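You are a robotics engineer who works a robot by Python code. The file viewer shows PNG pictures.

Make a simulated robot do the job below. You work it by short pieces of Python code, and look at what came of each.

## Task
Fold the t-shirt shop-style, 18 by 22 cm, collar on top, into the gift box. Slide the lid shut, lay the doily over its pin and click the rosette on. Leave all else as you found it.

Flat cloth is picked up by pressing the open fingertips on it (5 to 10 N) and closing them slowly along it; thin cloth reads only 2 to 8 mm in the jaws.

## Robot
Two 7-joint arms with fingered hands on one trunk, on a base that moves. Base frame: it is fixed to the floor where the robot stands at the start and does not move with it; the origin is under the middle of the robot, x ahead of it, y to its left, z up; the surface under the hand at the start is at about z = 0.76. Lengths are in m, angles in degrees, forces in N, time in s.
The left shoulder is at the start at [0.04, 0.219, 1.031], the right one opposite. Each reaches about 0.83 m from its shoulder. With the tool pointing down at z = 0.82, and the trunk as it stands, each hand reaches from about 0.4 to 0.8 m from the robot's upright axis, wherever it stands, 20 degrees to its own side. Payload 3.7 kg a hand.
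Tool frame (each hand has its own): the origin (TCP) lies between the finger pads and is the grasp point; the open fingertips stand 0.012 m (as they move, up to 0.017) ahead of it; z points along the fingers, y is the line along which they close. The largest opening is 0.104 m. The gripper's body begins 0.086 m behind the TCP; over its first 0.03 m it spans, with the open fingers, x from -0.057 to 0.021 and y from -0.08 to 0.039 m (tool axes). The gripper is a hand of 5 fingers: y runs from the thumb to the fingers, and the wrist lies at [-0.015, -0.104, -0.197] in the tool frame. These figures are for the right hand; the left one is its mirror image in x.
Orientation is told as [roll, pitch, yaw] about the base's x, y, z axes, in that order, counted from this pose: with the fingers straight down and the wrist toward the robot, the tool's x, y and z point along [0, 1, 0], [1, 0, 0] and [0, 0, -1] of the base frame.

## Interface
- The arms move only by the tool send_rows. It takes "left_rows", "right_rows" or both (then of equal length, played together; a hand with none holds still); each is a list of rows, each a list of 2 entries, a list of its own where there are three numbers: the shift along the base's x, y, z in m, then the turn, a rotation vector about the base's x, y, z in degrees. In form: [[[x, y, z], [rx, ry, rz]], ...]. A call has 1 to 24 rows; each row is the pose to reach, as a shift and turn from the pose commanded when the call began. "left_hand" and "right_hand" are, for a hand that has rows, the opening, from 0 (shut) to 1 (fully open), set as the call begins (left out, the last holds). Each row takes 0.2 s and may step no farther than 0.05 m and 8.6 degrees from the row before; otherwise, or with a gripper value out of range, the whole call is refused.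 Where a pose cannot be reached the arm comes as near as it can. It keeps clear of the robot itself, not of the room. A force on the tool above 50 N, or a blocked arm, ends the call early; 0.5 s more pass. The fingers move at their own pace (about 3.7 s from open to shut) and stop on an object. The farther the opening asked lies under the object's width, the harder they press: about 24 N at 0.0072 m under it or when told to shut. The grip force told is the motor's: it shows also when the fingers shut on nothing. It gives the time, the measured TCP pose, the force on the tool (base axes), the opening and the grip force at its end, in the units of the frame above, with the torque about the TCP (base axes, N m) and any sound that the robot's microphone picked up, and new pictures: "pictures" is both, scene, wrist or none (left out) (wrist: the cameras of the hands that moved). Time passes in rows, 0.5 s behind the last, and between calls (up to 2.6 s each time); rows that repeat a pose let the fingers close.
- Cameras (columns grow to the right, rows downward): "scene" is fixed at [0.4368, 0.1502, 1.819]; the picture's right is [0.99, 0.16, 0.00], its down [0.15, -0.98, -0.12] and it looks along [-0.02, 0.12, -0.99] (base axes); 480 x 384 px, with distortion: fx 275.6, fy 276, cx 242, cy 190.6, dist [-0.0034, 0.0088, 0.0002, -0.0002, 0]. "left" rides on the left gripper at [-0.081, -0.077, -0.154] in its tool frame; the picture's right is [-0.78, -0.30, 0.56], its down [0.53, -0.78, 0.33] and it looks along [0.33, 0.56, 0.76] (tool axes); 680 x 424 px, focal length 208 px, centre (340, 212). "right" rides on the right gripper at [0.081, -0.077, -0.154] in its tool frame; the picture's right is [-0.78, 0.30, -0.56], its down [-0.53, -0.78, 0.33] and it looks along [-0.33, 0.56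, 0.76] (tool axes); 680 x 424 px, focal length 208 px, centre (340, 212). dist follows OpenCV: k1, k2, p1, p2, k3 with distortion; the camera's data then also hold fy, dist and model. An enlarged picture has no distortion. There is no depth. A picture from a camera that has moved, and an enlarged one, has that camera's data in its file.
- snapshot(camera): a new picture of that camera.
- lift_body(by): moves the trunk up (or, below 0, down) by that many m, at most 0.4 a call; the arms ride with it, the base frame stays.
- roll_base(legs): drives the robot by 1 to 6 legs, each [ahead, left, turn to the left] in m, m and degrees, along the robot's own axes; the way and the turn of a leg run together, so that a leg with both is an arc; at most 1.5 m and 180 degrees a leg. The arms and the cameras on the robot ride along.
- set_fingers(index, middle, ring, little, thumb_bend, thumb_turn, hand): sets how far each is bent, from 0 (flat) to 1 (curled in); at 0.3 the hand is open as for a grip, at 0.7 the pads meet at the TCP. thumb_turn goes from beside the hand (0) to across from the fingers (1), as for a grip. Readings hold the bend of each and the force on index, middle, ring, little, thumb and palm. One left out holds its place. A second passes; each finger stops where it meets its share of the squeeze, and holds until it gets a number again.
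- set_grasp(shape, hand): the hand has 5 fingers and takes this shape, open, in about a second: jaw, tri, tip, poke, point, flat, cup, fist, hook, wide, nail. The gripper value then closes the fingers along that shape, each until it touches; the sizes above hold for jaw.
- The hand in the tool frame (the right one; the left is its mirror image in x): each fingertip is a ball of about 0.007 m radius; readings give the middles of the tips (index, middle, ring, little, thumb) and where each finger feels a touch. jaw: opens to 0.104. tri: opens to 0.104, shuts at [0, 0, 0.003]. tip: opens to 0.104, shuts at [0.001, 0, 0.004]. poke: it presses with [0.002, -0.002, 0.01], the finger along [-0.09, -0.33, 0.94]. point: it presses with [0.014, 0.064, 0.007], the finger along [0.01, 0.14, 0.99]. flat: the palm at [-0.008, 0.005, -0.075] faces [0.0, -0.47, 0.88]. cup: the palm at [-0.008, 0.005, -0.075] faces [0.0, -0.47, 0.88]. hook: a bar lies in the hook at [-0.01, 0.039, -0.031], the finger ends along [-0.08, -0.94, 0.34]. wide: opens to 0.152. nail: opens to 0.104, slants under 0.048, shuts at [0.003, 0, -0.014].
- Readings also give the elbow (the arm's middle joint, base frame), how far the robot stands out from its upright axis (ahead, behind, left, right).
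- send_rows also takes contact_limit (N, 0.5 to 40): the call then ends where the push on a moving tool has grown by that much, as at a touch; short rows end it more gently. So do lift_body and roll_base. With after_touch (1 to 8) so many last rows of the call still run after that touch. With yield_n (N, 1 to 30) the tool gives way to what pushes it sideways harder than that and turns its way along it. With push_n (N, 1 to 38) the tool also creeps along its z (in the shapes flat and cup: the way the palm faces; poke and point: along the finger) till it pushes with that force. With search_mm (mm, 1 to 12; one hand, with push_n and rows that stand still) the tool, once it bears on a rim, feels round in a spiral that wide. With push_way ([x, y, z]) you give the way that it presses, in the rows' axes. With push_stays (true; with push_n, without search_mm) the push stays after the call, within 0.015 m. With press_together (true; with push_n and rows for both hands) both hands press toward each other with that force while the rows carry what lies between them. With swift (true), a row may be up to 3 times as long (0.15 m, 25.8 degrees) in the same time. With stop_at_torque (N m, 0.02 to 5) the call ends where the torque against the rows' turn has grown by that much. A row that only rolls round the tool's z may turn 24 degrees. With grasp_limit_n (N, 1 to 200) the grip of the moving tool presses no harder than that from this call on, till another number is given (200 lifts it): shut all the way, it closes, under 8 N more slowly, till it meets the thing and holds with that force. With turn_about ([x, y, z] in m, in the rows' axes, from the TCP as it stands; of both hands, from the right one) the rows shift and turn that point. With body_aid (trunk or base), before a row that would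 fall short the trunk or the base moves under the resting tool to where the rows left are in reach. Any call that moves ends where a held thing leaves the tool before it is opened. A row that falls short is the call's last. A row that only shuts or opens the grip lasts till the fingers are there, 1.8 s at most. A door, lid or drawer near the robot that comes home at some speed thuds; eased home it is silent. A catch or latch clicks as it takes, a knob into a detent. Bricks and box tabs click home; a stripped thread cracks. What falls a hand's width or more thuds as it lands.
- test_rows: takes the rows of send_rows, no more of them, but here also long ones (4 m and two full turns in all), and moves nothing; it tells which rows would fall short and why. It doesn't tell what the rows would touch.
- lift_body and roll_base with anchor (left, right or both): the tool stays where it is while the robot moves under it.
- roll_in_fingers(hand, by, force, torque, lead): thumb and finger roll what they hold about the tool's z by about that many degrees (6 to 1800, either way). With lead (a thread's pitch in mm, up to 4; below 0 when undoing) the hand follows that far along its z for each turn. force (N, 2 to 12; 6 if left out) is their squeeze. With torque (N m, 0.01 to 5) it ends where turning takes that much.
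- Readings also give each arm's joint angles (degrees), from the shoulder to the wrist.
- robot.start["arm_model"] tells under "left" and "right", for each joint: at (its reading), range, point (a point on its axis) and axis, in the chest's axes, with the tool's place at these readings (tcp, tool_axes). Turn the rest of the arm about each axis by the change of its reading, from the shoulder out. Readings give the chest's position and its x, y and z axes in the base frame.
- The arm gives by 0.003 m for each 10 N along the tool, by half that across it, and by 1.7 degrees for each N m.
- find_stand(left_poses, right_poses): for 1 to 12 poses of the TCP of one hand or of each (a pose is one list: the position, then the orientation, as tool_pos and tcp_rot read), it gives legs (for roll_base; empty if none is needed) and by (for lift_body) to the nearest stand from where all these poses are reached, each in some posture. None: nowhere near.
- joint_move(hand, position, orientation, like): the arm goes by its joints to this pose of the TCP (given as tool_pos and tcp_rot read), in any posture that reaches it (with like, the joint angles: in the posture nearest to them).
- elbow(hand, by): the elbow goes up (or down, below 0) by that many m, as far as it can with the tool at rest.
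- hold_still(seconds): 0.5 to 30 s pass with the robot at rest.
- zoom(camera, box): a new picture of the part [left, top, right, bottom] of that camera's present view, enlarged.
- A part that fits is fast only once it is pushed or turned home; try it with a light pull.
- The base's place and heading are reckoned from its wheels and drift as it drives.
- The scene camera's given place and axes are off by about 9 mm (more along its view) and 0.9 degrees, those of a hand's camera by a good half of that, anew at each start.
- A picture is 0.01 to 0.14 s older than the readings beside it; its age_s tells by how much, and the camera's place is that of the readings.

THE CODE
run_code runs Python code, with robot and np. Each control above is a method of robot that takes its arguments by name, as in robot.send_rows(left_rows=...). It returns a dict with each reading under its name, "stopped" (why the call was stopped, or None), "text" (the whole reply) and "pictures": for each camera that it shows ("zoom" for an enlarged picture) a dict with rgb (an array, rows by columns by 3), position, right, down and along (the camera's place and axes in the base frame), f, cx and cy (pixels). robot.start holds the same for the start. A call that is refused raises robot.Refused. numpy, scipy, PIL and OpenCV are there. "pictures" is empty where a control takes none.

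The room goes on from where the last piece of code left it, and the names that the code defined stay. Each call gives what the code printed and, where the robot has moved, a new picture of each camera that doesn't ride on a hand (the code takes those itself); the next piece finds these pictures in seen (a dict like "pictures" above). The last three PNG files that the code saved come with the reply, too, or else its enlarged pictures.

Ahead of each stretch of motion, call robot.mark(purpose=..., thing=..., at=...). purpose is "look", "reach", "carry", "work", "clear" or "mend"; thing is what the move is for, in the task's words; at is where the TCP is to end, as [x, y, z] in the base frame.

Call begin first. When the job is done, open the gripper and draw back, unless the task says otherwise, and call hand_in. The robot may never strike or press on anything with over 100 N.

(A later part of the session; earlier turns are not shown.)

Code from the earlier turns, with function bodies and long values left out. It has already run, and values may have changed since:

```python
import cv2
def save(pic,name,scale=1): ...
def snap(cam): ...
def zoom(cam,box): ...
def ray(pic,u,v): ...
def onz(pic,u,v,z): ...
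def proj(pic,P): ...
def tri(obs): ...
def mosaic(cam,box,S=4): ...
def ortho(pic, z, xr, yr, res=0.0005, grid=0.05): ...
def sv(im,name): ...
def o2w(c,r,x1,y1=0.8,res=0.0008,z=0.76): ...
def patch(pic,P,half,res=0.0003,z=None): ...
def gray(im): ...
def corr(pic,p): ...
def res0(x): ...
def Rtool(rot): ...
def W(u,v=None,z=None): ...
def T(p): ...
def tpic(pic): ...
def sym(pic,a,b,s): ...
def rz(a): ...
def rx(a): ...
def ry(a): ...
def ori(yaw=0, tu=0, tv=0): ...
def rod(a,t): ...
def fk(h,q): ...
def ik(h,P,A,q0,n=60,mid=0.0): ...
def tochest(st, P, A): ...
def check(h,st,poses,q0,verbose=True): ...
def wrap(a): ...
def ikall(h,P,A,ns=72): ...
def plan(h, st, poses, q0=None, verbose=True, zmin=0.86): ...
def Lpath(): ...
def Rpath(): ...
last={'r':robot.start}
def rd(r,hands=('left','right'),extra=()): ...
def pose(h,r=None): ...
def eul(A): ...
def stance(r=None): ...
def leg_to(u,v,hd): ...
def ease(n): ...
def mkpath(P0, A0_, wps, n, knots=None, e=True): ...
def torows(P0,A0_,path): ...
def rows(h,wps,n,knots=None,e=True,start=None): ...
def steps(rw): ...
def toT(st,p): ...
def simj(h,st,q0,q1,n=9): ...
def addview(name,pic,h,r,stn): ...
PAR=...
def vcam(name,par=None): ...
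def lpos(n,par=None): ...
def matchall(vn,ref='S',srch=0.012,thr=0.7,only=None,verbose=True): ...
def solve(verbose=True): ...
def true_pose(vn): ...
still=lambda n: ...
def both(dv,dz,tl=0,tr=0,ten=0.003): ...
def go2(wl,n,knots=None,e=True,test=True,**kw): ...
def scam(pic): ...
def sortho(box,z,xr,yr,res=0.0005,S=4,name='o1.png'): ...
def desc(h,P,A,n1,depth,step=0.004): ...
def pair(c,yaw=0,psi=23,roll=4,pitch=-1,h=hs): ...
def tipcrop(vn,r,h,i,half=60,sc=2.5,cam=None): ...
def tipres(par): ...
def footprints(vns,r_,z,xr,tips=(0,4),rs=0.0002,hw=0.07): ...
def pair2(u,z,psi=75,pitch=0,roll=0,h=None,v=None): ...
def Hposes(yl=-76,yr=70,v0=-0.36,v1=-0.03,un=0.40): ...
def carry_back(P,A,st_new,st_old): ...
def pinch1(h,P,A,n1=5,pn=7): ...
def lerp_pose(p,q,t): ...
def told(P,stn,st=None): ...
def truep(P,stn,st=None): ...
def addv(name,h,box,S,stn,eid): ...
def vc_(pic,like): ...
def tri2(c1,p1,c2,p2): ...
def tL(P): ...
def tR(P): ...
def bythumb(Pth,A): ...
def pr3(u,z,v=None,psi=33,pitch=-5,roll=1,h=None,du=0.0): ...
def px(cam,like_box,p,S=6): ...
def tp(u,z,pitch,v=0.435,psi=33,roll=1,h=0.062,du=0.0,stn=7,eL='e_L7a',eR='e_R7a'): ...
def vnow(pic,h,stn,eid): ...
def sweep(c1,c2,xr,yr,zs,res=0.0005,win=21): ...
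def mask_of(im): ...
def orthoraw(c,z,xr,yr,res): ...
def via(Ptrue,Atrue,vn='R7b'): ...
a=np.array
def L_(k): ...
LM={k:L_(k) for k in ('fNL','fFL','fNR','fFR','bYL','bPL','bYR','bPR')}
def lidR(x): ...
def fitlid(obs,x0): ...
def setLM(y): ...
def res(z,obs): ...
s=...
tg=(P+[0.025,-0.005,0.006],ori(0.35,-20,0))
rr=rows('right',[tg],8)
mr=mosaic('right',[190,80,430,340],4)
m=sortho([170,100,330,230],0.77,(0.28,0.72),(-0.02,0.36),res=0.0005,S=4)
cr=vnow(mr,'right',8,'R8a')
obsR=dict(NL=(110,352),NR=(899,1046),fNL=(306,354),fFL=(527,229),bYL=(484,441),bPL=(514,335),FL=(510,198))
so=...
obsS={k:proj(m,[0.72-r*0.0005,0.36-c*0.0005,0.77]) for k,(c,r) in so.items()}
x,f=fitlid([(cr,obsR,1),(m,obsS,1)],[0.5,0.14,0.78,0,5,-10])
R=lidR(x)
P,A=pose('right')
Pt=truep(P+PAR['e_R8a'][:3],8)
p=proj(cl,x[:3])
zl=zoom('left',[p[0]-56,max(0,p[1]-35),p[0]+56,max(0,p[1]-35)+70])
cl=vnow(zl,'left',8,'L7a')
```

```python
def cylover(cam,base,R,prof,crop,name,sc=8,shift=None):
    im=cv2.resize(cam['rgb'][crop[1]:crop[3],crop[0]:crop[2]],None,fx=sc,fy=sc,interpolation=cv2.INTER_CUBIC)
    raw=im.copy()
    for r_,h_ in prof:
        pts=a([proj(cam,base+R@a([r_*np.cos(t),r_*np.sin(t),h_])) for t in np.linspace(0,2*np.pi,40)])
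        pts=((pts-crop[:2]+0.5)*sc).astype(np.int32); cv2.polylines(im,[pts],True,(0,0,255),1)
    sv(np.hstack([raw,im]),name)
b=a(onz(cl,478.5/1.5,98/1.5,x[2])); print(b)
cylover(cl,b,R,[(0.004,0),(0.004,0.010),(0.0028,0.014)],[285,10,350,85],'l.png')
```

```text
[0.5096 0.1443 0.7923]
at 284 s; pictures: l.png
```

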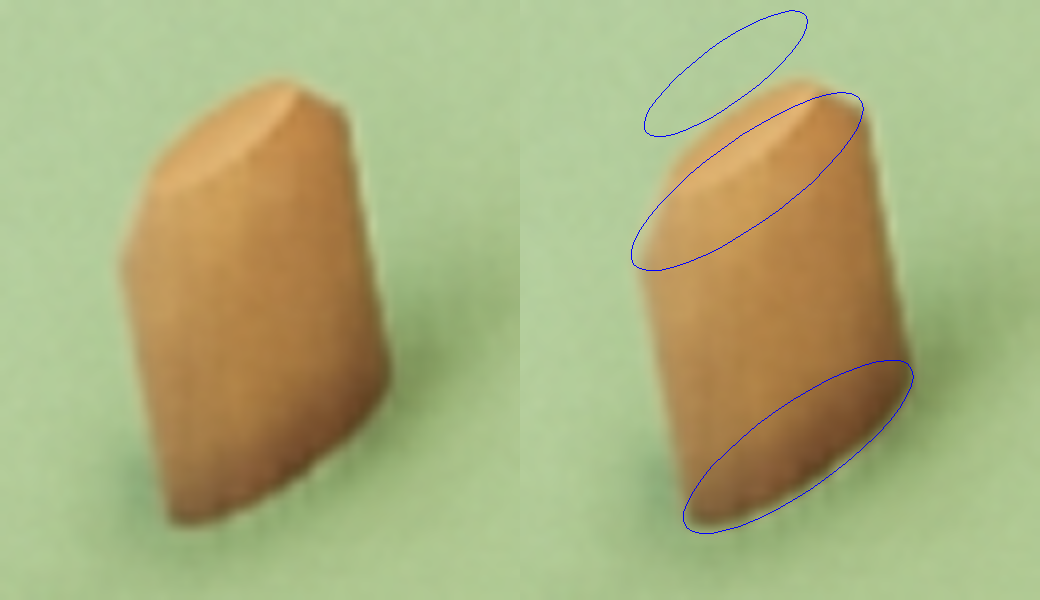

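```python
P,A=pose('right')
Rl=lidR(x); Rd=rod([0,0,1],PAR['d8'][2])
GR=(Rd@A).T@Rl; GP=(Rd@A).T@(x[:3]-Pt)   # lid in tool frame
def hand_for(c,yaw=-0.4,pitch=0,roll=0):
    R_=rz(yaw)@ry(pitch)@rx(roll); A_=R_@GR.T; return a(c)-A_@GP,A_
Ph,Ah=hand_for([0.52,0.16,0.89],pitch=-1); print(Ph,eul(Ah), Ah[:,2],Ah[:,1])
q0=a(last['r']['right_joint angles'])
st=stance(); print(st)
print('arm only')
plan('right',st,[(P,A),hand_for([0.53,0.16,0.85],pitch=0),hand_for([0.54,0.2,0.895],pitch=-1),hand_for([0.54,0.3,0.895],pitch=-1),hand_for([0.53,0.435,0.89],pitch=-1)],q0=q0)
for stn in [(-0.26,0.43,0,1.10),(-0.26,0.55,0,1.10),(-0.26,0.70,0,1.10),(-0.24,0.62,0,1.20),(-0.2,0.5,20,1.10),(-0.2,0.35,30,1.10)]:
    print(stn); plan('right',stn,[hand_for([u,0.435,z]) for u,z in [(0.30,0.885),(0.268,0.856),(0.40,0.856),(0.54,0.856)]])
```

```text
[0.3877 0.163  0.8969] [-5.533057541646058, -25.18754524411678, 29.48635574107274] [ 0.4344 -0.0022 -0.9007] [0.8833 0.1964 0.4256]
(np.float64(-0.04409269044900642), np.float64(0.4281538562817905), np.float64(0.850770964168618), np.float64(1.1036))
arm only
r [0.384 0.16  0.813] [ 54  77 -87 136   0 -59  89] mg 8 el [ 0.08 -0.1   1.05] wr_ch [ 0.26 -0.29 -0.14]
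r [0.398 0.163 0.859] [ 66  82 -91 137   4 -49  79] mg 7 el [ 0.06 -0.1   1.08] wr_ch [ 0.26 -0.3  -0.11]
r [0.408 0.203 0.902] [ 77  75 -93 140  13 -60  77] mg 3 el [ 0.1  -0.09  1.08] wr_ch [ 0.27 -0.26 -0.07]
r [0.408 0.303 0.902] [ 80  51 -96 139  12 -81  85] mg 4 el [ 0.21 -0.02  1.06] wr_ch [ 0.27 -0.16 -0.07]
r [0.398 0.438 0.897] [ 82  20 -99 128  16 -99  94] mg 16 el [0.3  0.12 1.06] wr_ch [ 0.27 -0.03 -0.07]
(-0.26, 0.43, 0, 1.1)
r [0.168 0.438 0.894] [  91   17 -106  129   22  -97  103] mg 14 el [0.09 0.13 1.1 ] wr_ch [ 0.25 -0.03 -0.07]
r [0.136 0.438 0.865] [  89   13 -112  132   18 -102  110] mg 11 el [0.09 0.15 1.09] wr_ch [ 0.22 -0.03 -0.1 ]
r [0.268 0.438 0.865] [  89   19 -108  110   19  -78   96] mg 34 el [0.09 0.12 1.09] wr_ch [ 0.35 -0.03 -0.1 ]
r [0.408 0.438 0.865] [  88   12 -105   76   26  -53   83] mg 35 el [0.09 0.16 1.08] wr_ch [ 0.49 -0.03 -0.1 ]
(-0.26, 0.55, 0, 1.1)
right unreachable [0.136 0.438 0.865] d 0.22068915658879937
(-0.26, 0.7, 0, 1.1)
right unreachable [0.136 0.438 0.865] d 0.22103166085538248
(-0.24, 0.62, 0, 1.2)
r [0.168 0.438 0.894] [ 50  63 -90 138 -13 -69  84] mg 6 el [-0.08  0.13  1.09] wr_ch [ 0.23 -0.22 -0.17]
r [0.136 0.438 0.865] [ 40  63 -90 138 -23 -70  87] mg 5 el [-0.1   0.13  1.08] wr_ch [ 0.2  -0.22 -0.2 ]
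r [0.268 0.438 0.865] [ 49  54 -81 117  -5 -55  78] mg 27 el [-0.04  0.15  1.07] wr_ch [ 0.33 -0.22 -0.2 ]
r [0.408 0.438 0.865] [ 61  40 -83  85   8 -39  70] mg 59 el [0.03 0.21 1.08] wr_ch [ 0.47 -0.22 -0.2 ]
(-0.2, 0.5, 20, 1.1)
right unreachable [0.168 0.438 0.894] d 0.14480000275439933
(-0.2, 0.35, 30, 1.1)
r [0.168 0.438 0.894] [ 110    7 -123  141   55 -112  152] mg 2 el [0.22 0.31 1.2 ] wr_ch [ 0.2  -0.05 -0.07]
r [0.136 0.438 0.865] [ 112   -7 -128  140   62 -108  166] mg 3 el [0.17 0.37 1.21] wr_ch [ 0.17 -0.04 -0.1 ]
r [0.268 0.438 0.865] [ 105   25 -129  132   34 -101  132] mg 12 el [0.25 0.22 1.17] wr_ch [ 0.28 -0.1  -0.1 ]
r [0.408 0.438 0.865] [  95   42 -115  111   23  -81  104] mg 32 el [0.26 0.13 1.11] wr_ch [ 0.4  -0.17 -0.1 ]
at 284 s; pictures: none, as the robot has not moved
```

```python
robot.mark(purpose='carry',thing='lid',at=W(P+[0,0,0.09]).round(3).tolist())
r=rd(robot.lift_body(by=0.09),hands=('right',),extra=('fingertips','touch'))
mr0=mr; mr=mosaic('right',[190,80,430,340],4); sv(mr['rgb'],'r.png')
```

```text
t 286.1 stopped None
  right uvz [0.3843 0.1595 0.9026] rot [-0.1, -20.1, 17.3] F [ 0.3 -0.5 -2.5] M [0.09 0.26 0.06] w 0.0051 g 23.7 ff [16.4, 8.5, 3.7, 0.0, 28.2, 0.0]
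     q [28.3, 75.9, -58.8, 135.5, 1.7, -58.3, 82.1] el [ 0.056 -0.093  1.118]
     fingertips [[0.0051, 0.0112, 0.0053], [-0.01, 0.0089, 0.0035], [-0.0266, 0.0078, -0.0002], [-0.0434, 0.0046, -0.0118], [0.0007, -0.0121, 0.0027]]
     touch [[0.0058, 0.008, 0.0015], [-0.0099, 0.0051, 0.0034], [-0.0264, 0.0034, 0.0007], None, [0.0005, -0.006, 0.0046]]
at 286 s; pictures: scene, r.png
```

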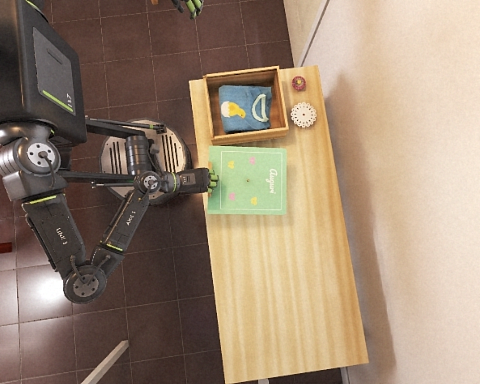

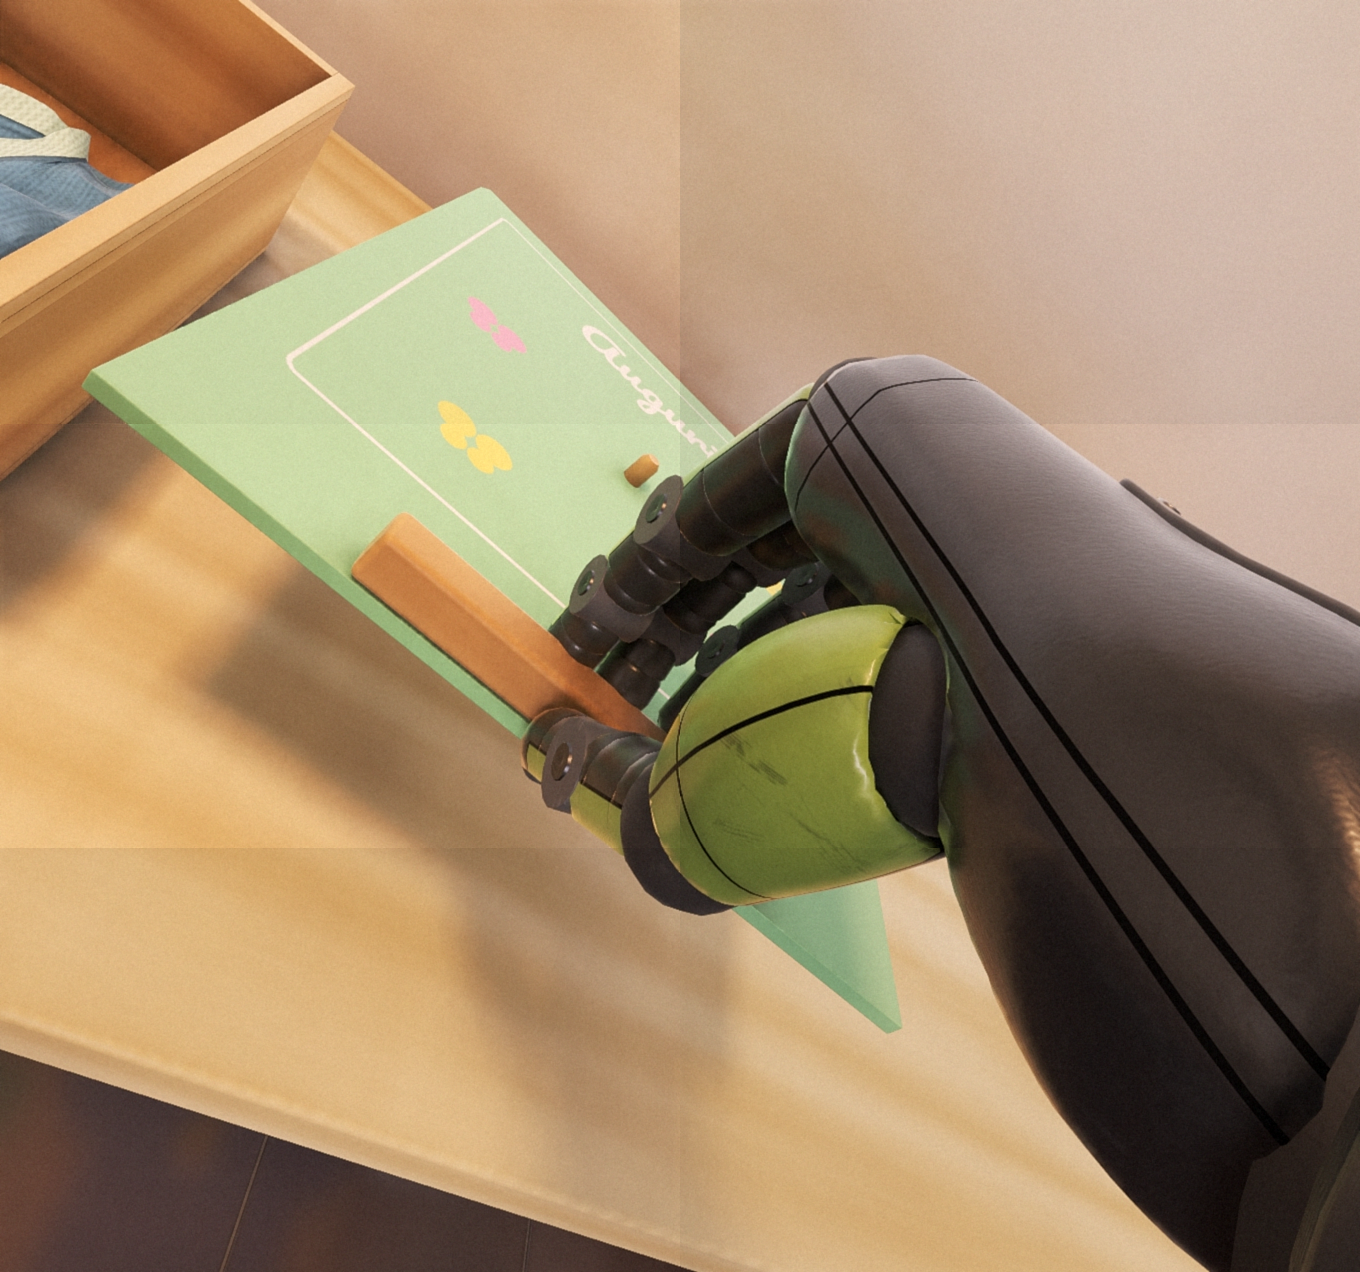

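```python
cr=vnow(mr,'right',8,'R8a')
obsR=dict(NL=(90,371),NR=(901,1027),fNL=(289,360),fFL=(503,219),bYL=(472,440),bPL=(496,328),FL=(484,188),pin=(635,477))
x1,f=fitlid([(cr,obsR,1)],x+[0,0,0.09,0,0,0]); print(np.round(x1,4),np.round(f,1))
m=scam(mosaic('scene',[170,100,330,230],4))
def lidover(cam,x,name,crop=None,sc=1):
    R=lidR(x); im=cam['rgb'].copy()
    def ln(ps,col=(255,0,0)):
        pts=a([proj(cam,x[:3]+R@a(p)) for p in ps]); cv2.polylines(im,[(pts*16).astype(np.int32)],True,col,1,cv2.LINE_AA,4)
    ln([[-.139,.1175,0],[.139,.1175,0],[.139,-.1175,0],[-.139,-.1175,0]])
    ln([LM[k] for k in('fNL','fFL','fFR','fNR')],(0,0,255))
    if crop: im=im[crop[1]:crop[3],crop[0]:crop[2]]
    sv(cv2.resize(im,None,fx=sc,fy=sc,interpolation=cv2.INTER_CUBIC),name)
lidover(m,x1,'o1.png',sc=1.3)
R=lidR(x1); print({k:np.round(x1[:3]+R@a(p),4) for k,p in dict(NL=[-.1385,.119,0],NR=[-.1385,-.119,0],FL=[.1385,.119,0],FR=[.1385,-.119,0]).items()})
P,A=pose('right'); Pt=truep(P+PAR['e_R8a'][:3],8); print('TCP true',Pt, 'in lid',R.T@(Pt-x1[:3]))
for t in last['r']['right_fingertips']: print(np.round(R.T@(Pt+Rd@A@a(t)-x1[:3]),4))
GR=(Rd@A).T@R; GP=(Rd@A).T@(x1[:3]-Pt); st=stance(); q0=a(last['r']['right_joint angles']); print(st)
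print(eul(hand_for([0.5,0.4,0.9])[1]))
plan('right',st,[(P,A),hand_for([0.53,0.2,0.895],pitch=-1),hand_for([0.53,0.3,0.895],pitch=-1),hand_for([0.52,0.435,0.89],pitch=-1)],q0=q0)
for stn in [(-0.26,0.43,0.85,st[3]),(-0.26,0.52,0.85,st[3]),(-0.26,0.6,0.85,st[3])]:
    print(stn); plan('right',stn,[hand_for([u,0.435,z]) for u,z in [(0.30,0.885),(0.268,0.856),(0.40,0.856),(0.54,0.856)]])
```

```text
[ 0.5067  0.1415  0.8812  3.5555  5.301  -8.2117] [ 0.7 -1.   1.3  0.2 -1.2  2.6  1.5  0.2  1.4 -0.8 -0.3 -0.5  1.3 -0.8 -5.2 -0.3]
{'NL': array([0.3878, 0.2786, 0.9014]), 'NR': array([0.3526, 0.0437, 0.8867]), 'FL': array([0.6608, 0.2392, 0.8758]), 'FR': array([0.6255, 0.0043, 0.8611])}
TCP true [0.3787 0.1622 0.9023] in lid [-0.131   0.0028  0.0088]
[-0.1194  0.0095  0.0083]
[-0.1201 -0.0057  0.0102]
[-0.1204 -0.0223  0.0143]
[-0.1258 -0.0392  0.0247]
[-0.1407  0.0015  0.0013]
(np.float64(-0.04298216754930722), np.float64(0.42802447742245214), np.float64(0.850770964168618), np.float64(1.1952))
[-4.7983208958020285, -24.776014580080503, 26.596840448247942]
r [0.384 0.159 0.903] [ 34  76 -66 135   1 -59  84] mg 8 el [ 0.06 -0.1   1.12] wr_ch [ 0.26 -0.29 -0.14]
r [0.399 0.204 0.902] [ 29  67 -62 134  -8 -59  76] mg 9 el [ 0.08 -0.08  1.08] wr_ch [ 0.26 -0.26 -0.16]
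r [0.399 0.304 0.902] [ 30  45 -63 133 -12 -77  66] mg 11 el [ 0.13 -0.    0.99] wr_ch [ 0.26 -0.16 -0.16]
r [0.389 0.439 0.897] [ 32  17 -70 121 -22 -90  61] mg 23 el [0.17 0.14 0.94] wr_ch [ 0.25 -0.02 -0.17]
(-0.26, 0.43, 0.85, np.float64(1.1952))
r [0.169 0.439 0.894] [ 32  17 -70 121 -21 -91  61] mg 22 el [-0.05  0.14  0.94] wr_ch [ 0.25 -0.02 -0.17]
r [0.137 0.439 0.865] [ 29  19 -77 122 -26 -91  67] mg 22 el [-0.06  0.13  0.93] wr_ch [ 0.22 -0.02 -0.19]
r [0.269 0.439 0.865] [ 41  17 -69 101 -13 -75  65] mg 40 el [-0.01  0.14  0.97] wr_ch [ 0.35 -0.02 -0.19]
r [0.409 0.439 0.865] [ 55   9 -70  67  -2 -53  64] mg 31 el [0.05 0.18 1.02] wr_ch [ 0.49 -0.03 -0.19]
(-0.26, 0.52, 0.85, np.float64(1.1952))
r [0.169 0.439 0.894] [ 54  39 -92 131  -9 -88  84] mg 13 el [-0.01  0.12  1.04] wr_ch [ 0.25 -0.11 -0.17]
r [0.137 0.439 0.865] [ 47  39 -94 132 -18 -90  85] mg 12 el [-0.03  0.12  1.02] wr_ch [ 0.22 -0.11 -0.19]
r [0.269 0.439 0.865] [ 57  36 -89 110  -4 -70  83] mg 34 el [0.01 0.13 1.05] wr_ch [ 0.35 -0.11 -0.19]
r [0.409 0.439 0.865] [ 65  25 -87  77   6 -49  76] mg 47 el [0.05 0.19 1.07] wr_ch [ 0.49 -0.12 -0.19]
(-0.26, 0.6, 0.85, np.float64(1.1952))
r [0.169 0.439 0.894] [ 53  57 -91 135 -10 -75  86] mg 8 el [-0.06  0.13  1.08] wr_ch [ 0.25 -0.19 -0.17]
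r [0.137 0.439 0.865] [ 44  57 -92 136 -20 -76  88] mg 7 el [-0.08  0.13  1.06] wr_ch [ 0.22 -0.19 -0.19]
r [0.269 0.439 0.865] [ 58  50 -90 114  -4 -60  85] mg 30 el [-0.03  0.15  1.08] wr_ch [ 0.35 -0.19 -0.19]
r [0.409 0.439 0.865] [ 66  36 -89  80   7 -41  77] mg 57 el [0.03 0.22 1.09] wr_ch [ 0.49 -0.2  -0.19]
at 286 s; pictures: o1.png
```

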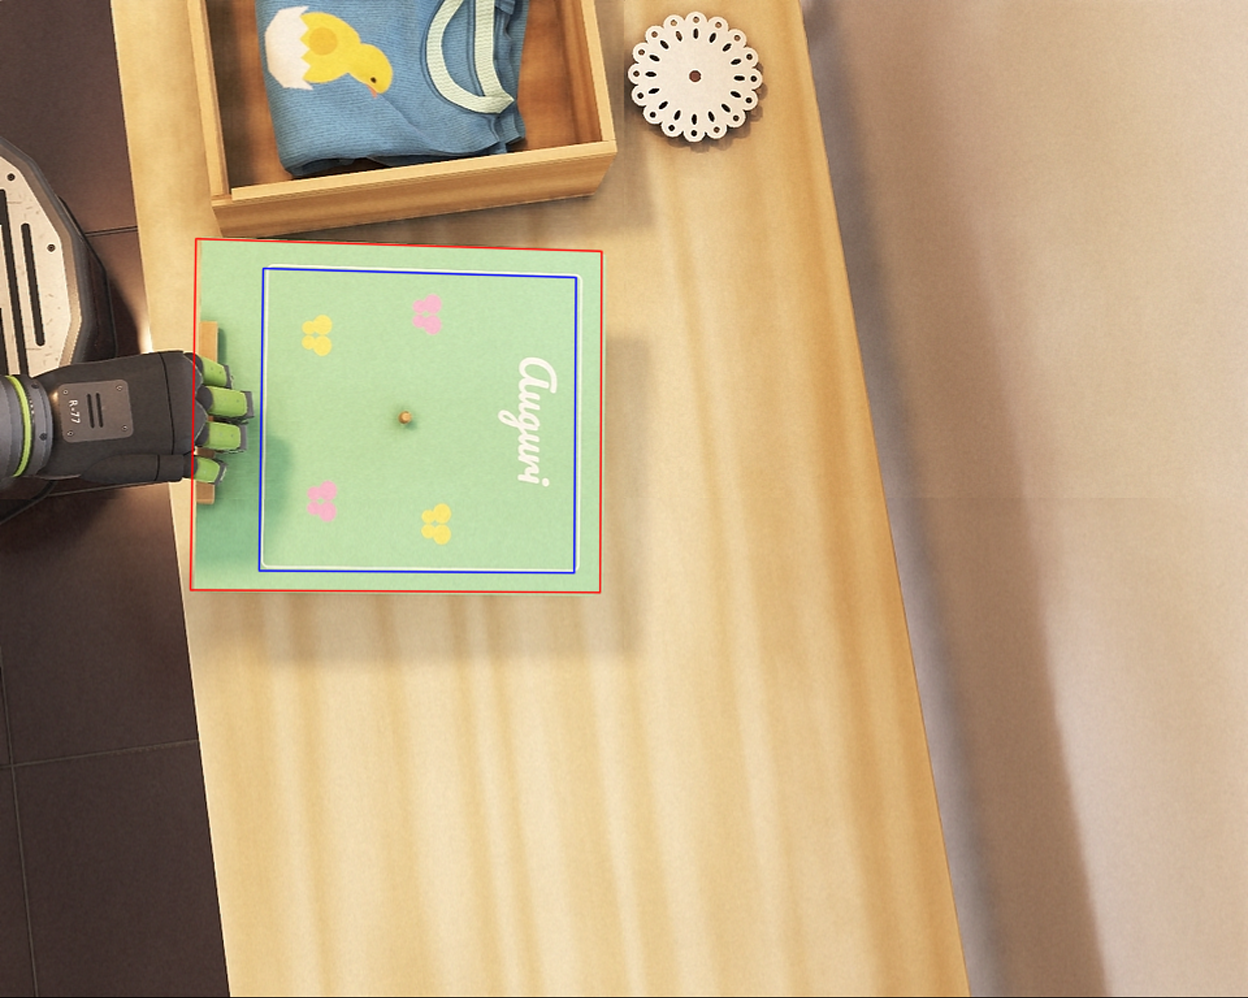

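```python
P,A=pose('right')
def told_pose(Pt_,At_,stn=8,eid='R8a'):
    return told(Pt_,stn)-PAR['e_'+eid][:3], rod([0,0,1],-PAR['d%d'%stn][2])@At_
w1=told_pose(*hand_for([0.512,0.20,0.897],yaw=-3,pitch=0.5,roll=1)); w2=told_pose(*hand_for([0.510,0.30,0.897],pitch=-1)); w3=told_pose(*hand_for([0.507,0.436,0.890],pitch=-1))
rr=rows('right',[w1,w2,w3],16,knots=[0,0.22,0.55,1]); print(steps(rr)); t=robot.test_rows(right_rows=rr)['text']; print(t)
if 'every row is in reach' in t:
    robot.mark(purpose='carry',thing='lid',at=W(w3[0]).round(3).tolist())
    r=rd(robot.send_rows(right_rows=rr),hands=('right',),extra=('fingertips',))
    mr=mosaic('right',[130,50,430,340],4); sv(mr['rgb'],'r.png')
    m=sortho([190,55,350,183],0.88,(0.33,0.72),(0.27,0.60),res=0.0005,S=4)
```

```text
(np.float64(0.023), np.float64(2.0))
every row is in reach
right fingertips at the last pose, as now bent (base frame): [[0.243, 0.538, 0.898], [0.247, 0.524, 0.899], [0.252, 0.508, 0.904], [0.251, 0.49, 0.914], [0.225, 0.525, 0.891]]
t 290.4 stopped None
  right uvz [0.3779 0.4373 0.8977] rot [-4.9, -25.7, 27.2] F [ 0.7 -0.6 -2.9] M [0.04 0.27 0.1 ] w 0.0048 g 24.3 ff [14.7, 9.5, 3.6, 0.1, 27.7, 0.1]
     q [34.2, 19.2, -73.9, 123.5, -21.2, -92.5, 63.7] el [0.176 0.126 0.945]
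     fingertips [[0.0048, 0.0082, 0.0049], [-0.0103, 0.0086, 0.0046], [-0.0283, 0.0101, 0.0005], [-0.0434, 0.0046, -0.0118], [-0.002, -0.0127, 0.0019]]
  > right joints allow a turn about the tool's z of: [50.0, -290.0]
at 290 s; pictures: scene, r.png, o1.png
```

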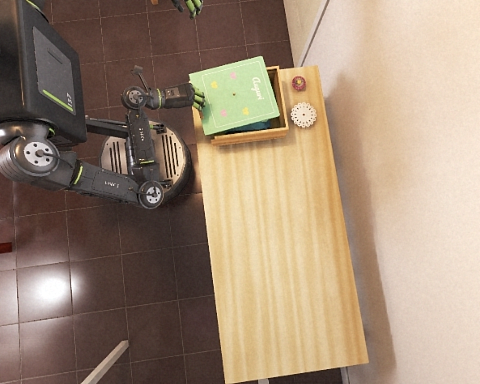

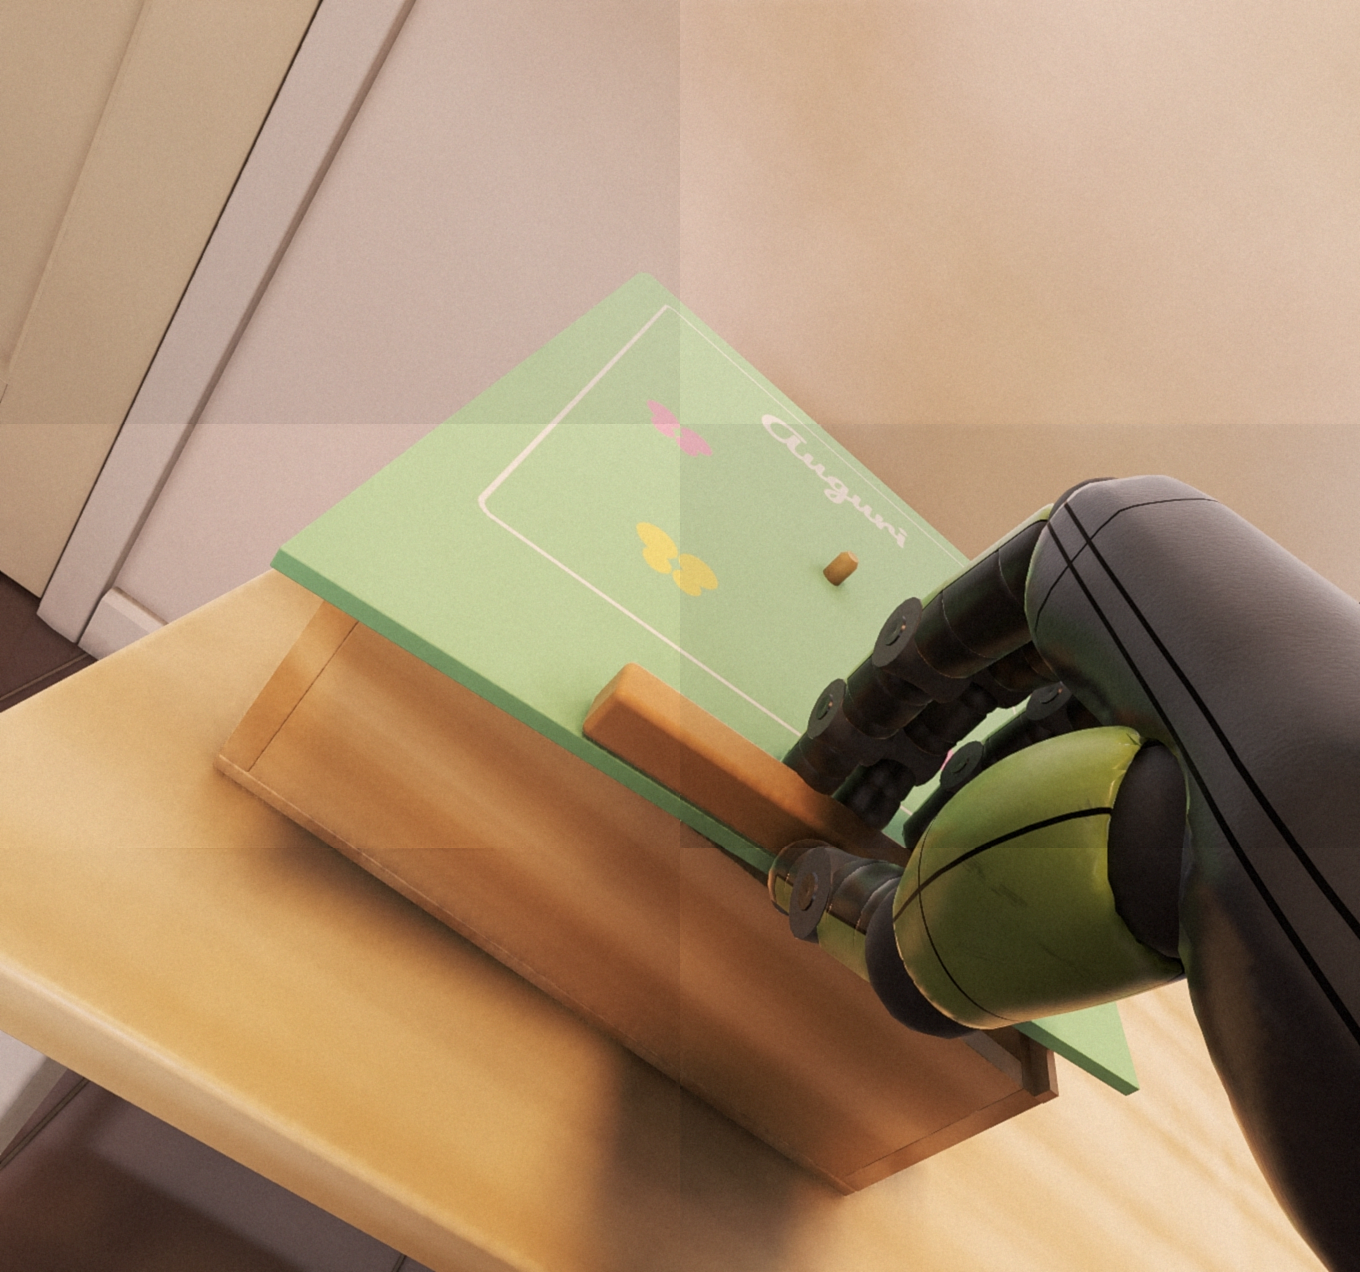

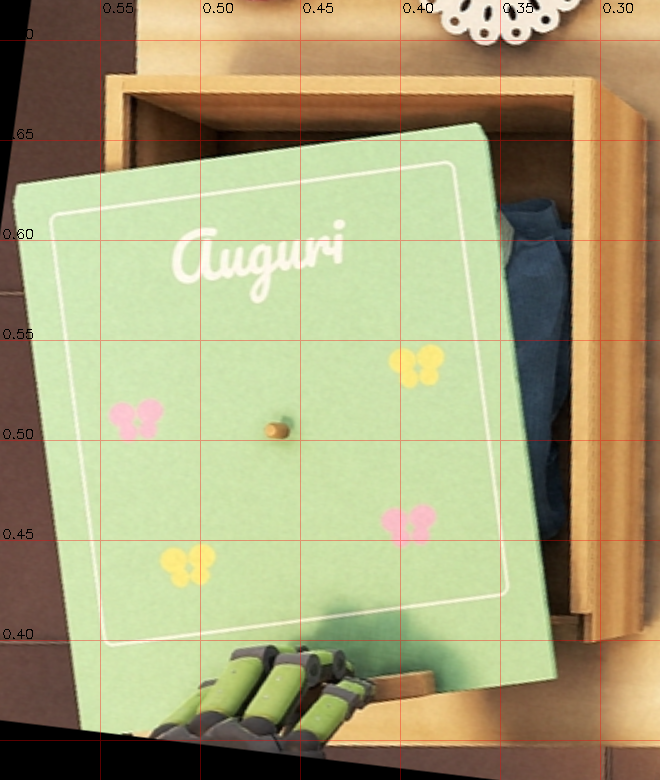

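```python
mr1=mr; mr=mosaic('right',[130,50,430,340],4)
print('img diff',np.abs(mr['rgb'].astype(float)-mr1['rgb']).mean())
m=scam(mosaic('scene',[160,40,320,168],4))
cr=vnow(mr,'right',8,'R8a')
obsR=dict(NL=(280,548),NR=(1139,1089),fNL=(481,503),fFL=(666,306),bYL=(676,563),bPL=(679,432),FL=(643,272),pin=(834,575))
so=dict(fFL=(52,217),fFR=(452,163),fNL=(108,644),fNR=(507,592),bPL=(136,420),bYR=(417,366),bYL=(188,565),bPR=(409,527),NR=(556,678))
obsS={k:proj(m,[0.72-r*0.0005,0.60-c*0.0005,0.88]) for k,(c,r) in so.items()}
for ob in ([(cr,obsR,1)],[(cr,obsR,1),(m,obsS,1)]):
    x,f=fitlid(ob,[0.5,0.45,0.89,0,0,7]); print(np.round(x,4),np.round(f,1))
def lidinfo(x,stn=8,eid='R8a'):
    global GR,GP
    R=lidR(x); print({k:np.round(x[:3]+R@a(p),4) for k,p in dict(NL=[-.139,.118,0],NR=[-.139,-.118,0],FL=[.139,.118,0],FR=[.139,-.118,0]).items()})
    P,A=pose('right'); Pt=truep(P+PAR['e_'+eid][:3],stn); At=rod([0,0,1],PAR['d%d'%stn][2])@A; print('TCP true',Pt, 'in lid',R.T@(Pt-x[:3]))
    for t in last['r']['right_fingertips']: print(np.round(R.T@(Pt+At@a(t)-x[:3]),4),end=' ')
    GR=At.T@R; GP=At.T@(x[:3]-Pt); print('\nlevel hand',np.round(eul(hand_for([0,0,0])[1]),1))
lidinfo(x)
lidover(m,x,'o1.png',sc=1.3)
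pl=snap('left'); save(pl,'l.png',1.5)
```

```text
img diff 8.789736134233568
[ 0.5044  0.4526  0.8864 -1.0257  0.6094  7.5167] [ 0.3 -0.2  1.3  0.4  0.1  2.2  2.   0.   0.6 -2.4 -0.5 -0.7  0.6 -0.4 -5.   0.5]
[ 0.5039  0.4531  0.8871 -1.0204  0.5893  7.6874] [-1.8 -0.8  2.9 -0.2 -0.8  1.   1.  -2.3  0.6 -3.6 -1.  -2.5 -0.6 -2.9 -5.  -1.   0.4  4.6  1.4  5.3 -0.1  4.3  1.6  6.3  0.2  5.2  2.6  4.4  0.4  4.6  2.1
  4.3 -0.4 -0.3]
{'NL': array([0.3504, 0.5514, 0.8864]), 'NR': array([0.382 , 0.3176, 0.8906]), 'FL': array([0.6259, 0.5886, 0.8835]), 'FR': array([0.6575, 0.3548, 0.8877])}
TCP true [0.3747 0.44   0.8974] in lid [-0.1299  0.0042  0.009 ]
[-0.1204  0.0089  0.008 ] [-0.1202 -0.0061  0.0094] [-0.1207 -0.0238  0.0147] [-0.1311 -0.0384  0.0242] [-0.1405  0.0018  0.0018] 
level hand [ -3.8 -26.3  18.1]
at 290 s; pictures: o1.png, l.png
```

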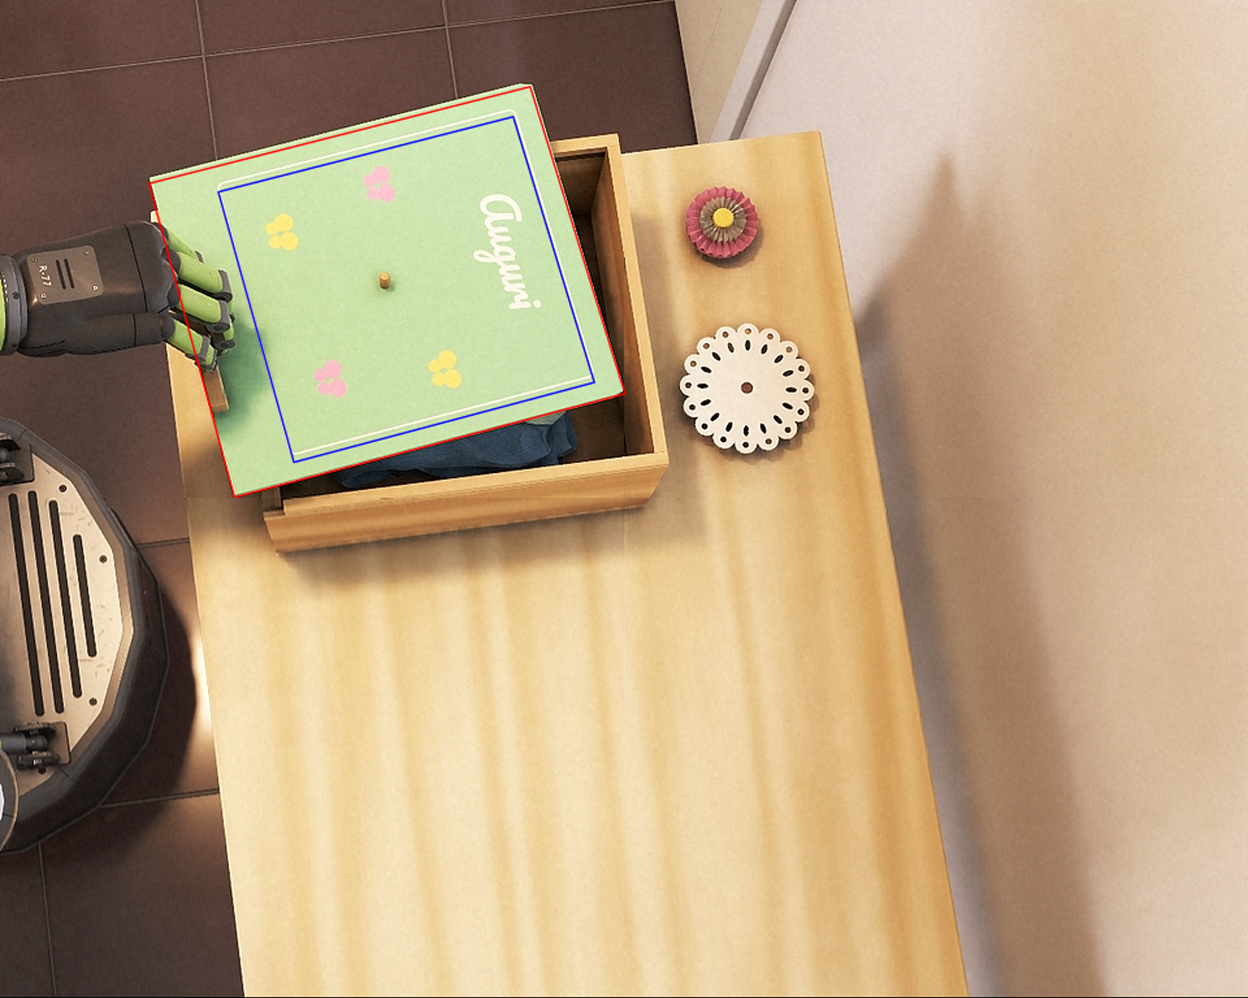

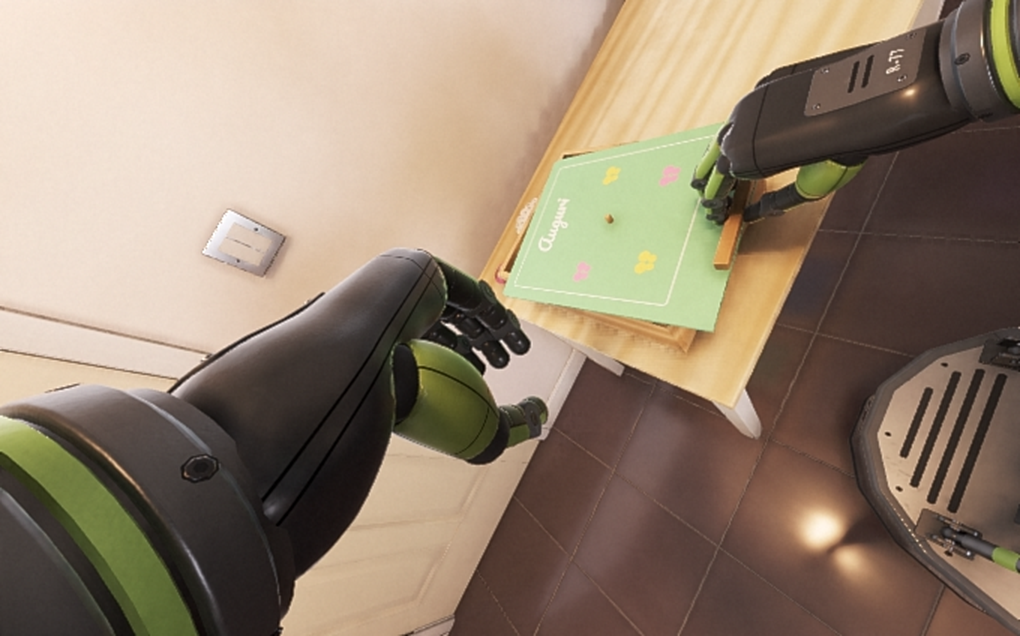

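```python
st=stance(); ct=truep([st[0],st[1],0],8)
Rm=rz(-8.0); cn=a([0.292,0.435,0])+Rm@(ct-a([0.504,0.454,0])); cn_told=cn-[PAR['d8'][0],PAR['d8'][1],0]
stn=(cn_told[0],cn_told[1],st[2]-8.0,st[3]); print(stn)
x_new=x.copy(); x_new[:2]=[0.292,0.435]; x_new[5]=-0.4
plan('right',stn,[hand_for([u,0.435,z]) for u,z in [(0.292,0.887),(0.268,0.856),(0.40,0.856),(0.54,0.856)]],q0=a(last['r']['right_joint angles']))
leg=leg_to(*stn[:3]); print(leg)
Pn=hand_for([0.292,0.435,0.887])[0]
robot.mark(purpose='carry',thing='lid',at=W(Pn).round(3).tolist())
r=rd(robot.roll_base(legs=[leg]),extra=('fingertips',)); print(stance())
PAR['d9']=PAR['d8'].copy()
mr=mosaic('right',[130,50,430,340],4); sv(mr['rgb'],'r.png')
m=sortho([140,40,300,168],0.885,(0.12,0.52),(0.27,0.60),res=0.0005,S=4)
```

```text
(np.float64(-0.25196265577236987), np.float64(0.48788149678887216), np.float64(-7.149229035831382), np.float64(1.1945))
r [0.162 0.44  0.896] [ 34  19 -76 123 -22 -93  66] mg 20 el [-0.07  0.16  0.94] wr_ch [ 0.24 -0.02 -0.17]
r [0.138 0.44  0.865] [ 33  21 -82 123 -27 -93  72] mg 21 el [-0.09  0.15  0.94] wr_ch [ 0.21 -0.03 -0.2 ]
r [0.27  0.44  0.865] [ 44  16 -74 101 -14 -76  71] mg 38 el [-0.03  0.17  0.97] wr_ch [ 0.34 -0.01 -0.2 ]
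r [0.41  0.44  0.865] [ 57   4 -74  64  -5 -54  70] mg 27 el [0.03 0.22 1.03] wr_ch [ 0.48  0.01 -0.2 ]
[-0.21000324081252264, 0.04812412940063312, -7.899229035831383]
t 292.7 stopped None
  left uvz [0.214  0.661  1.0506] rot [2.8, -4.4, -25.5] F [-0.3  0.1  0. ] M [-0.01 -0.03  0.02] w 0.0258 g 0.1 ff [0.0, 0.1, 0.0, 0.1, 0.0, 0.1]
     q [75.9, 70.7, -64.0, 124.1, 78.4, -64.1, 17.7] el [-0.035  0.979  1.174]
     fingertips [[-0.0051, 0.0209, 0.0041], [0.0118, 0.0191, 0.0038], [0.0271, 0.02, 0.0001], [0.0426, 0.0217, -0.0118], [0.0009, -0.0214, 0.0024]]
  right uvz [0.1669 0.4424 0.8976] rot [-4.9, -25.7, 19.7] F [ 0.5 -0.5 -2.7] M [0.05 0.28 0.08] w 0.0048 g 23.7 ff [15.5, 10.1, 2.6, 0.0, 27.6, 0.0]
     q [34.2, 19.1, -73.9, 123.4, -21.1, -92.4, 63.8] el [-0.073  0.161  0.945]
     fingertips [[0.0048, 0.0082, 0.0049], [-0.0135, 0.0092, 0.0043], [-0.0275, 0.0077, 0.0008], [-0.0434, 0.0046, -0.0118], [-0.0011, -0.0126, 0.0028]]
(np.float64(-0.25158778666108383), np.float64(0.48961632489427576), np.float64(-6.63234141617178), np.float64(1.1945))
at 293 s; pictures: scene, r.png, o1.png
```

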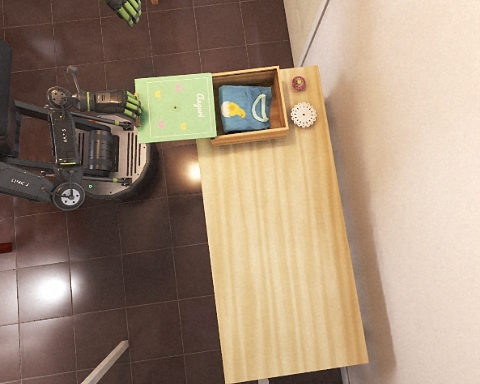

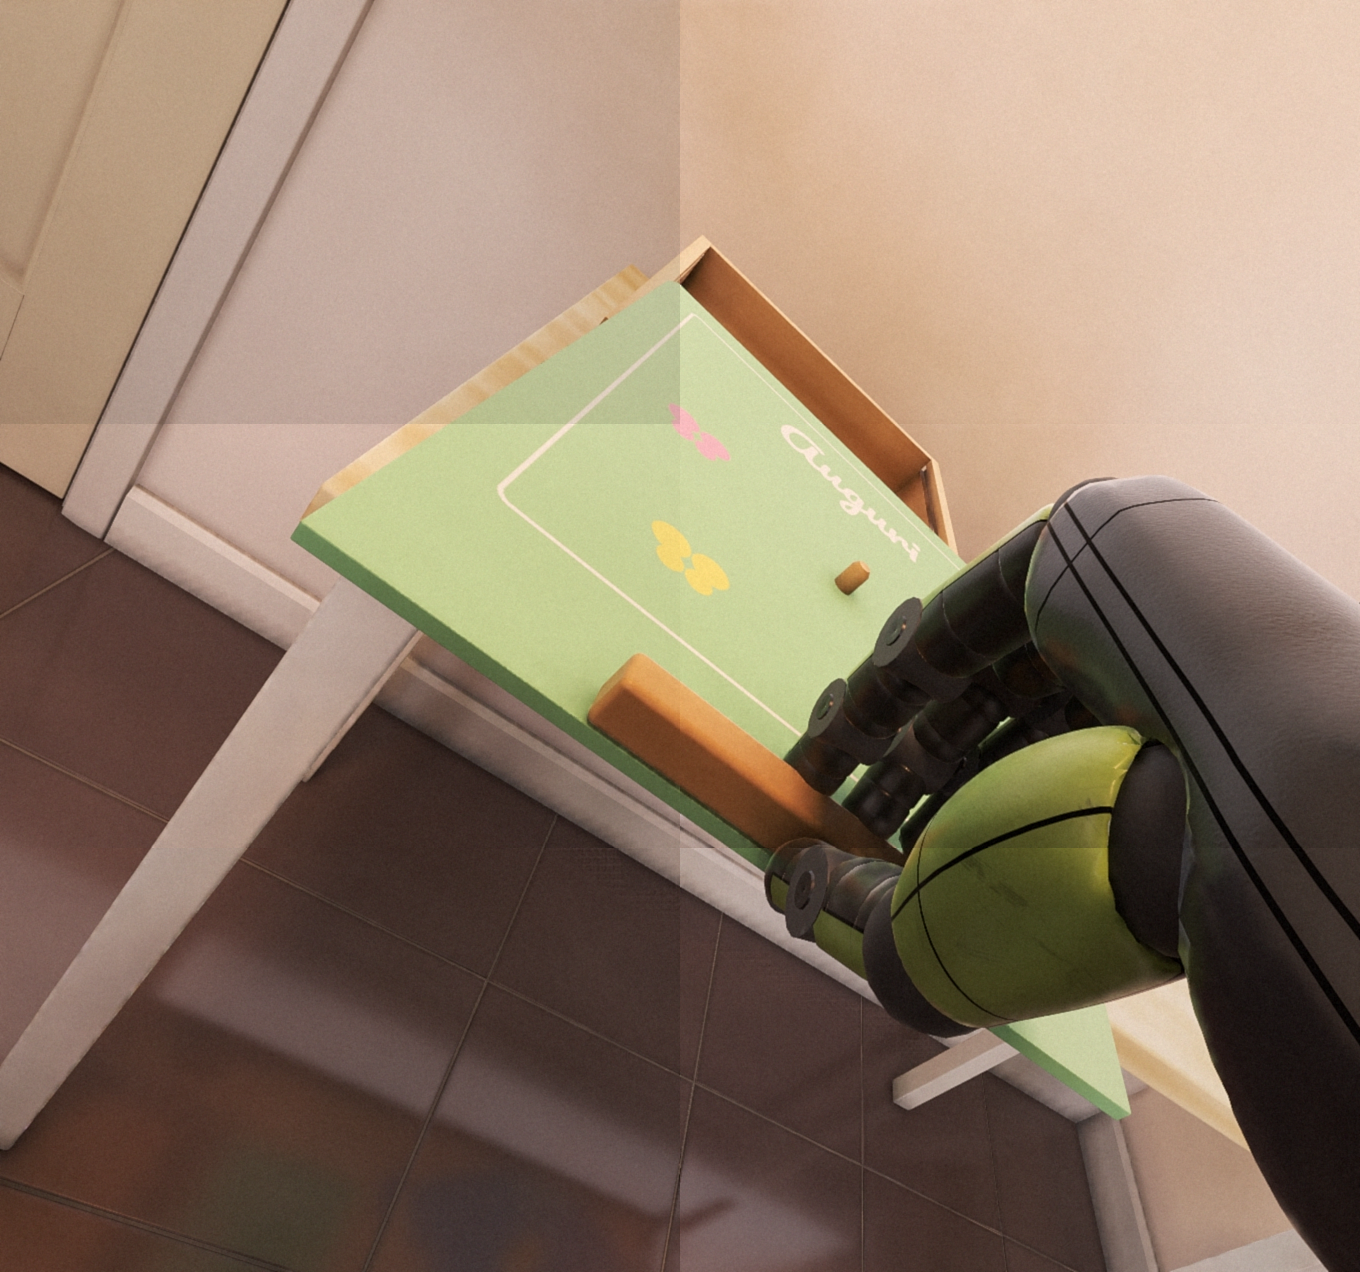

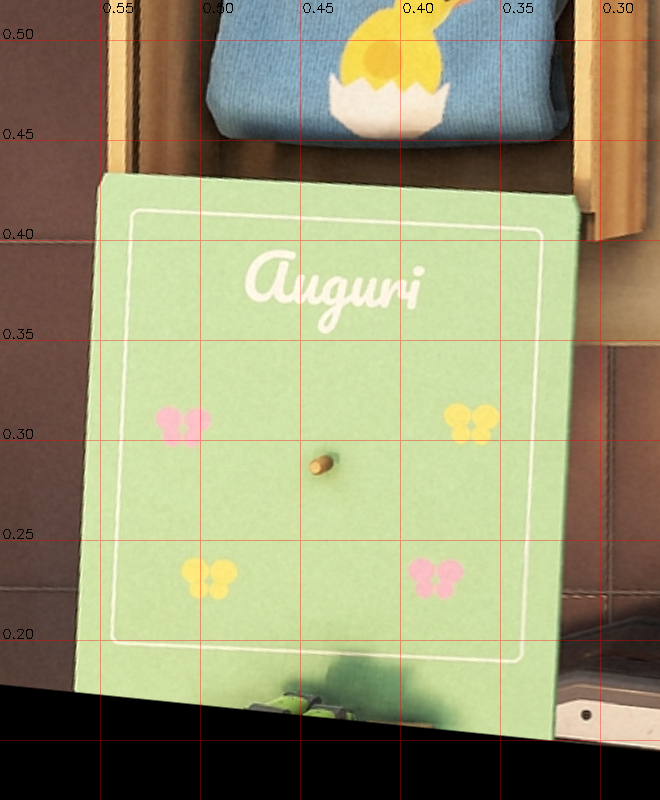

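```python
cr=vnow(mr,'right',9,'R8a')
obsR=dict(NL=(301,520),NR=(1131,1111),fNL=(500,490),fFL=(692,315),bYL=(690,561),bPL=(700,436),FL=(675,279),pin=(845,584))
so=dict(fFL=(133,212),fFR=(541,231),fNL=(113,642),fNR=(521,660),bPL=(183,426),bYR=(471,424),bYL=(209,579),bPR=(436,578))
obsS={k:proj(m,[0.52-r*0.0005,0.60-c*0.0005,0.885]) for k,(c,r) in so.items()}
for ob in ([(cr,obsR,1)],[(cr,obsR,1),(m,obsS,1)]):
    x,f=fitlid(ob,[0.29,0.44,0.89,0,0,-2]); print(np.round(x,4),np.round(f,1))
lidinfo(x,9)
pl=snap('left'); save(pl,'l.png',1.5)
cl=vnow(pl,'left',9,'L7a'); print(cl['position'],[proj(cl,p).round() for p in ([0.405,0.555,0.86],[0.405,0.315,0.86])])
ml=mosaic('left',[320,95,430,235],6); sv(ml['rgb'],'r.png'); print(ml['rgb'].shape)
```

```text
[ 0.2936  0.435   0.8872  0.5031  0.1496 -2.5343] [ 0.7 -0.2  0.9  1.1  0.2  2.4  3.6 -0.7  0.  -2.5 -0.9 -1.4 -1.5  1.2 -3.7 -0.7]
[ 0.2915  0.4355  0.888   0.8352  0.3609 -2.2748] [-2.3 -1.4  4.9  6.3 -0.2  1.2  2.2 -2.9  1.  -2.4 -1.2 -2.7 -3.3 -1.5 -3.3 -0.3  2.7  1.9  4.4  2.3  1.9  2.7  4.1  3.8  1.9  2.   5.8  1.9  2.9  1.8  3.9
  1.5]
{'NL': array([0.1573, 0.5589, 0.8906]), 'NR': array([0.148 , 0.3231, 0.8872]), 'FL': array([0.4351, 0.5479, 0.8889]), 'FR': array([0.4257, 0.3121, 0.8854])}
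TCP true [0.1632 0.4451 0.8973] in lid [-0.1287  0.0046  0.0084]
[-0.1194  0.0097  0.0071] [-0.118  -0.0084  0.0098] [-0.1203 -0.0222  0.0135] [-0.128  -0.0374  0.0249] [-0.1387  0.0024  0.0004] 
level hand [ -5.9 -26.   21.5]
[0.0904 0.6626 1.1941] [array([352., 199.]), array([388., 109.])]
(848, 681, 3)
at 293 s; pictures: l.png, r.png
```

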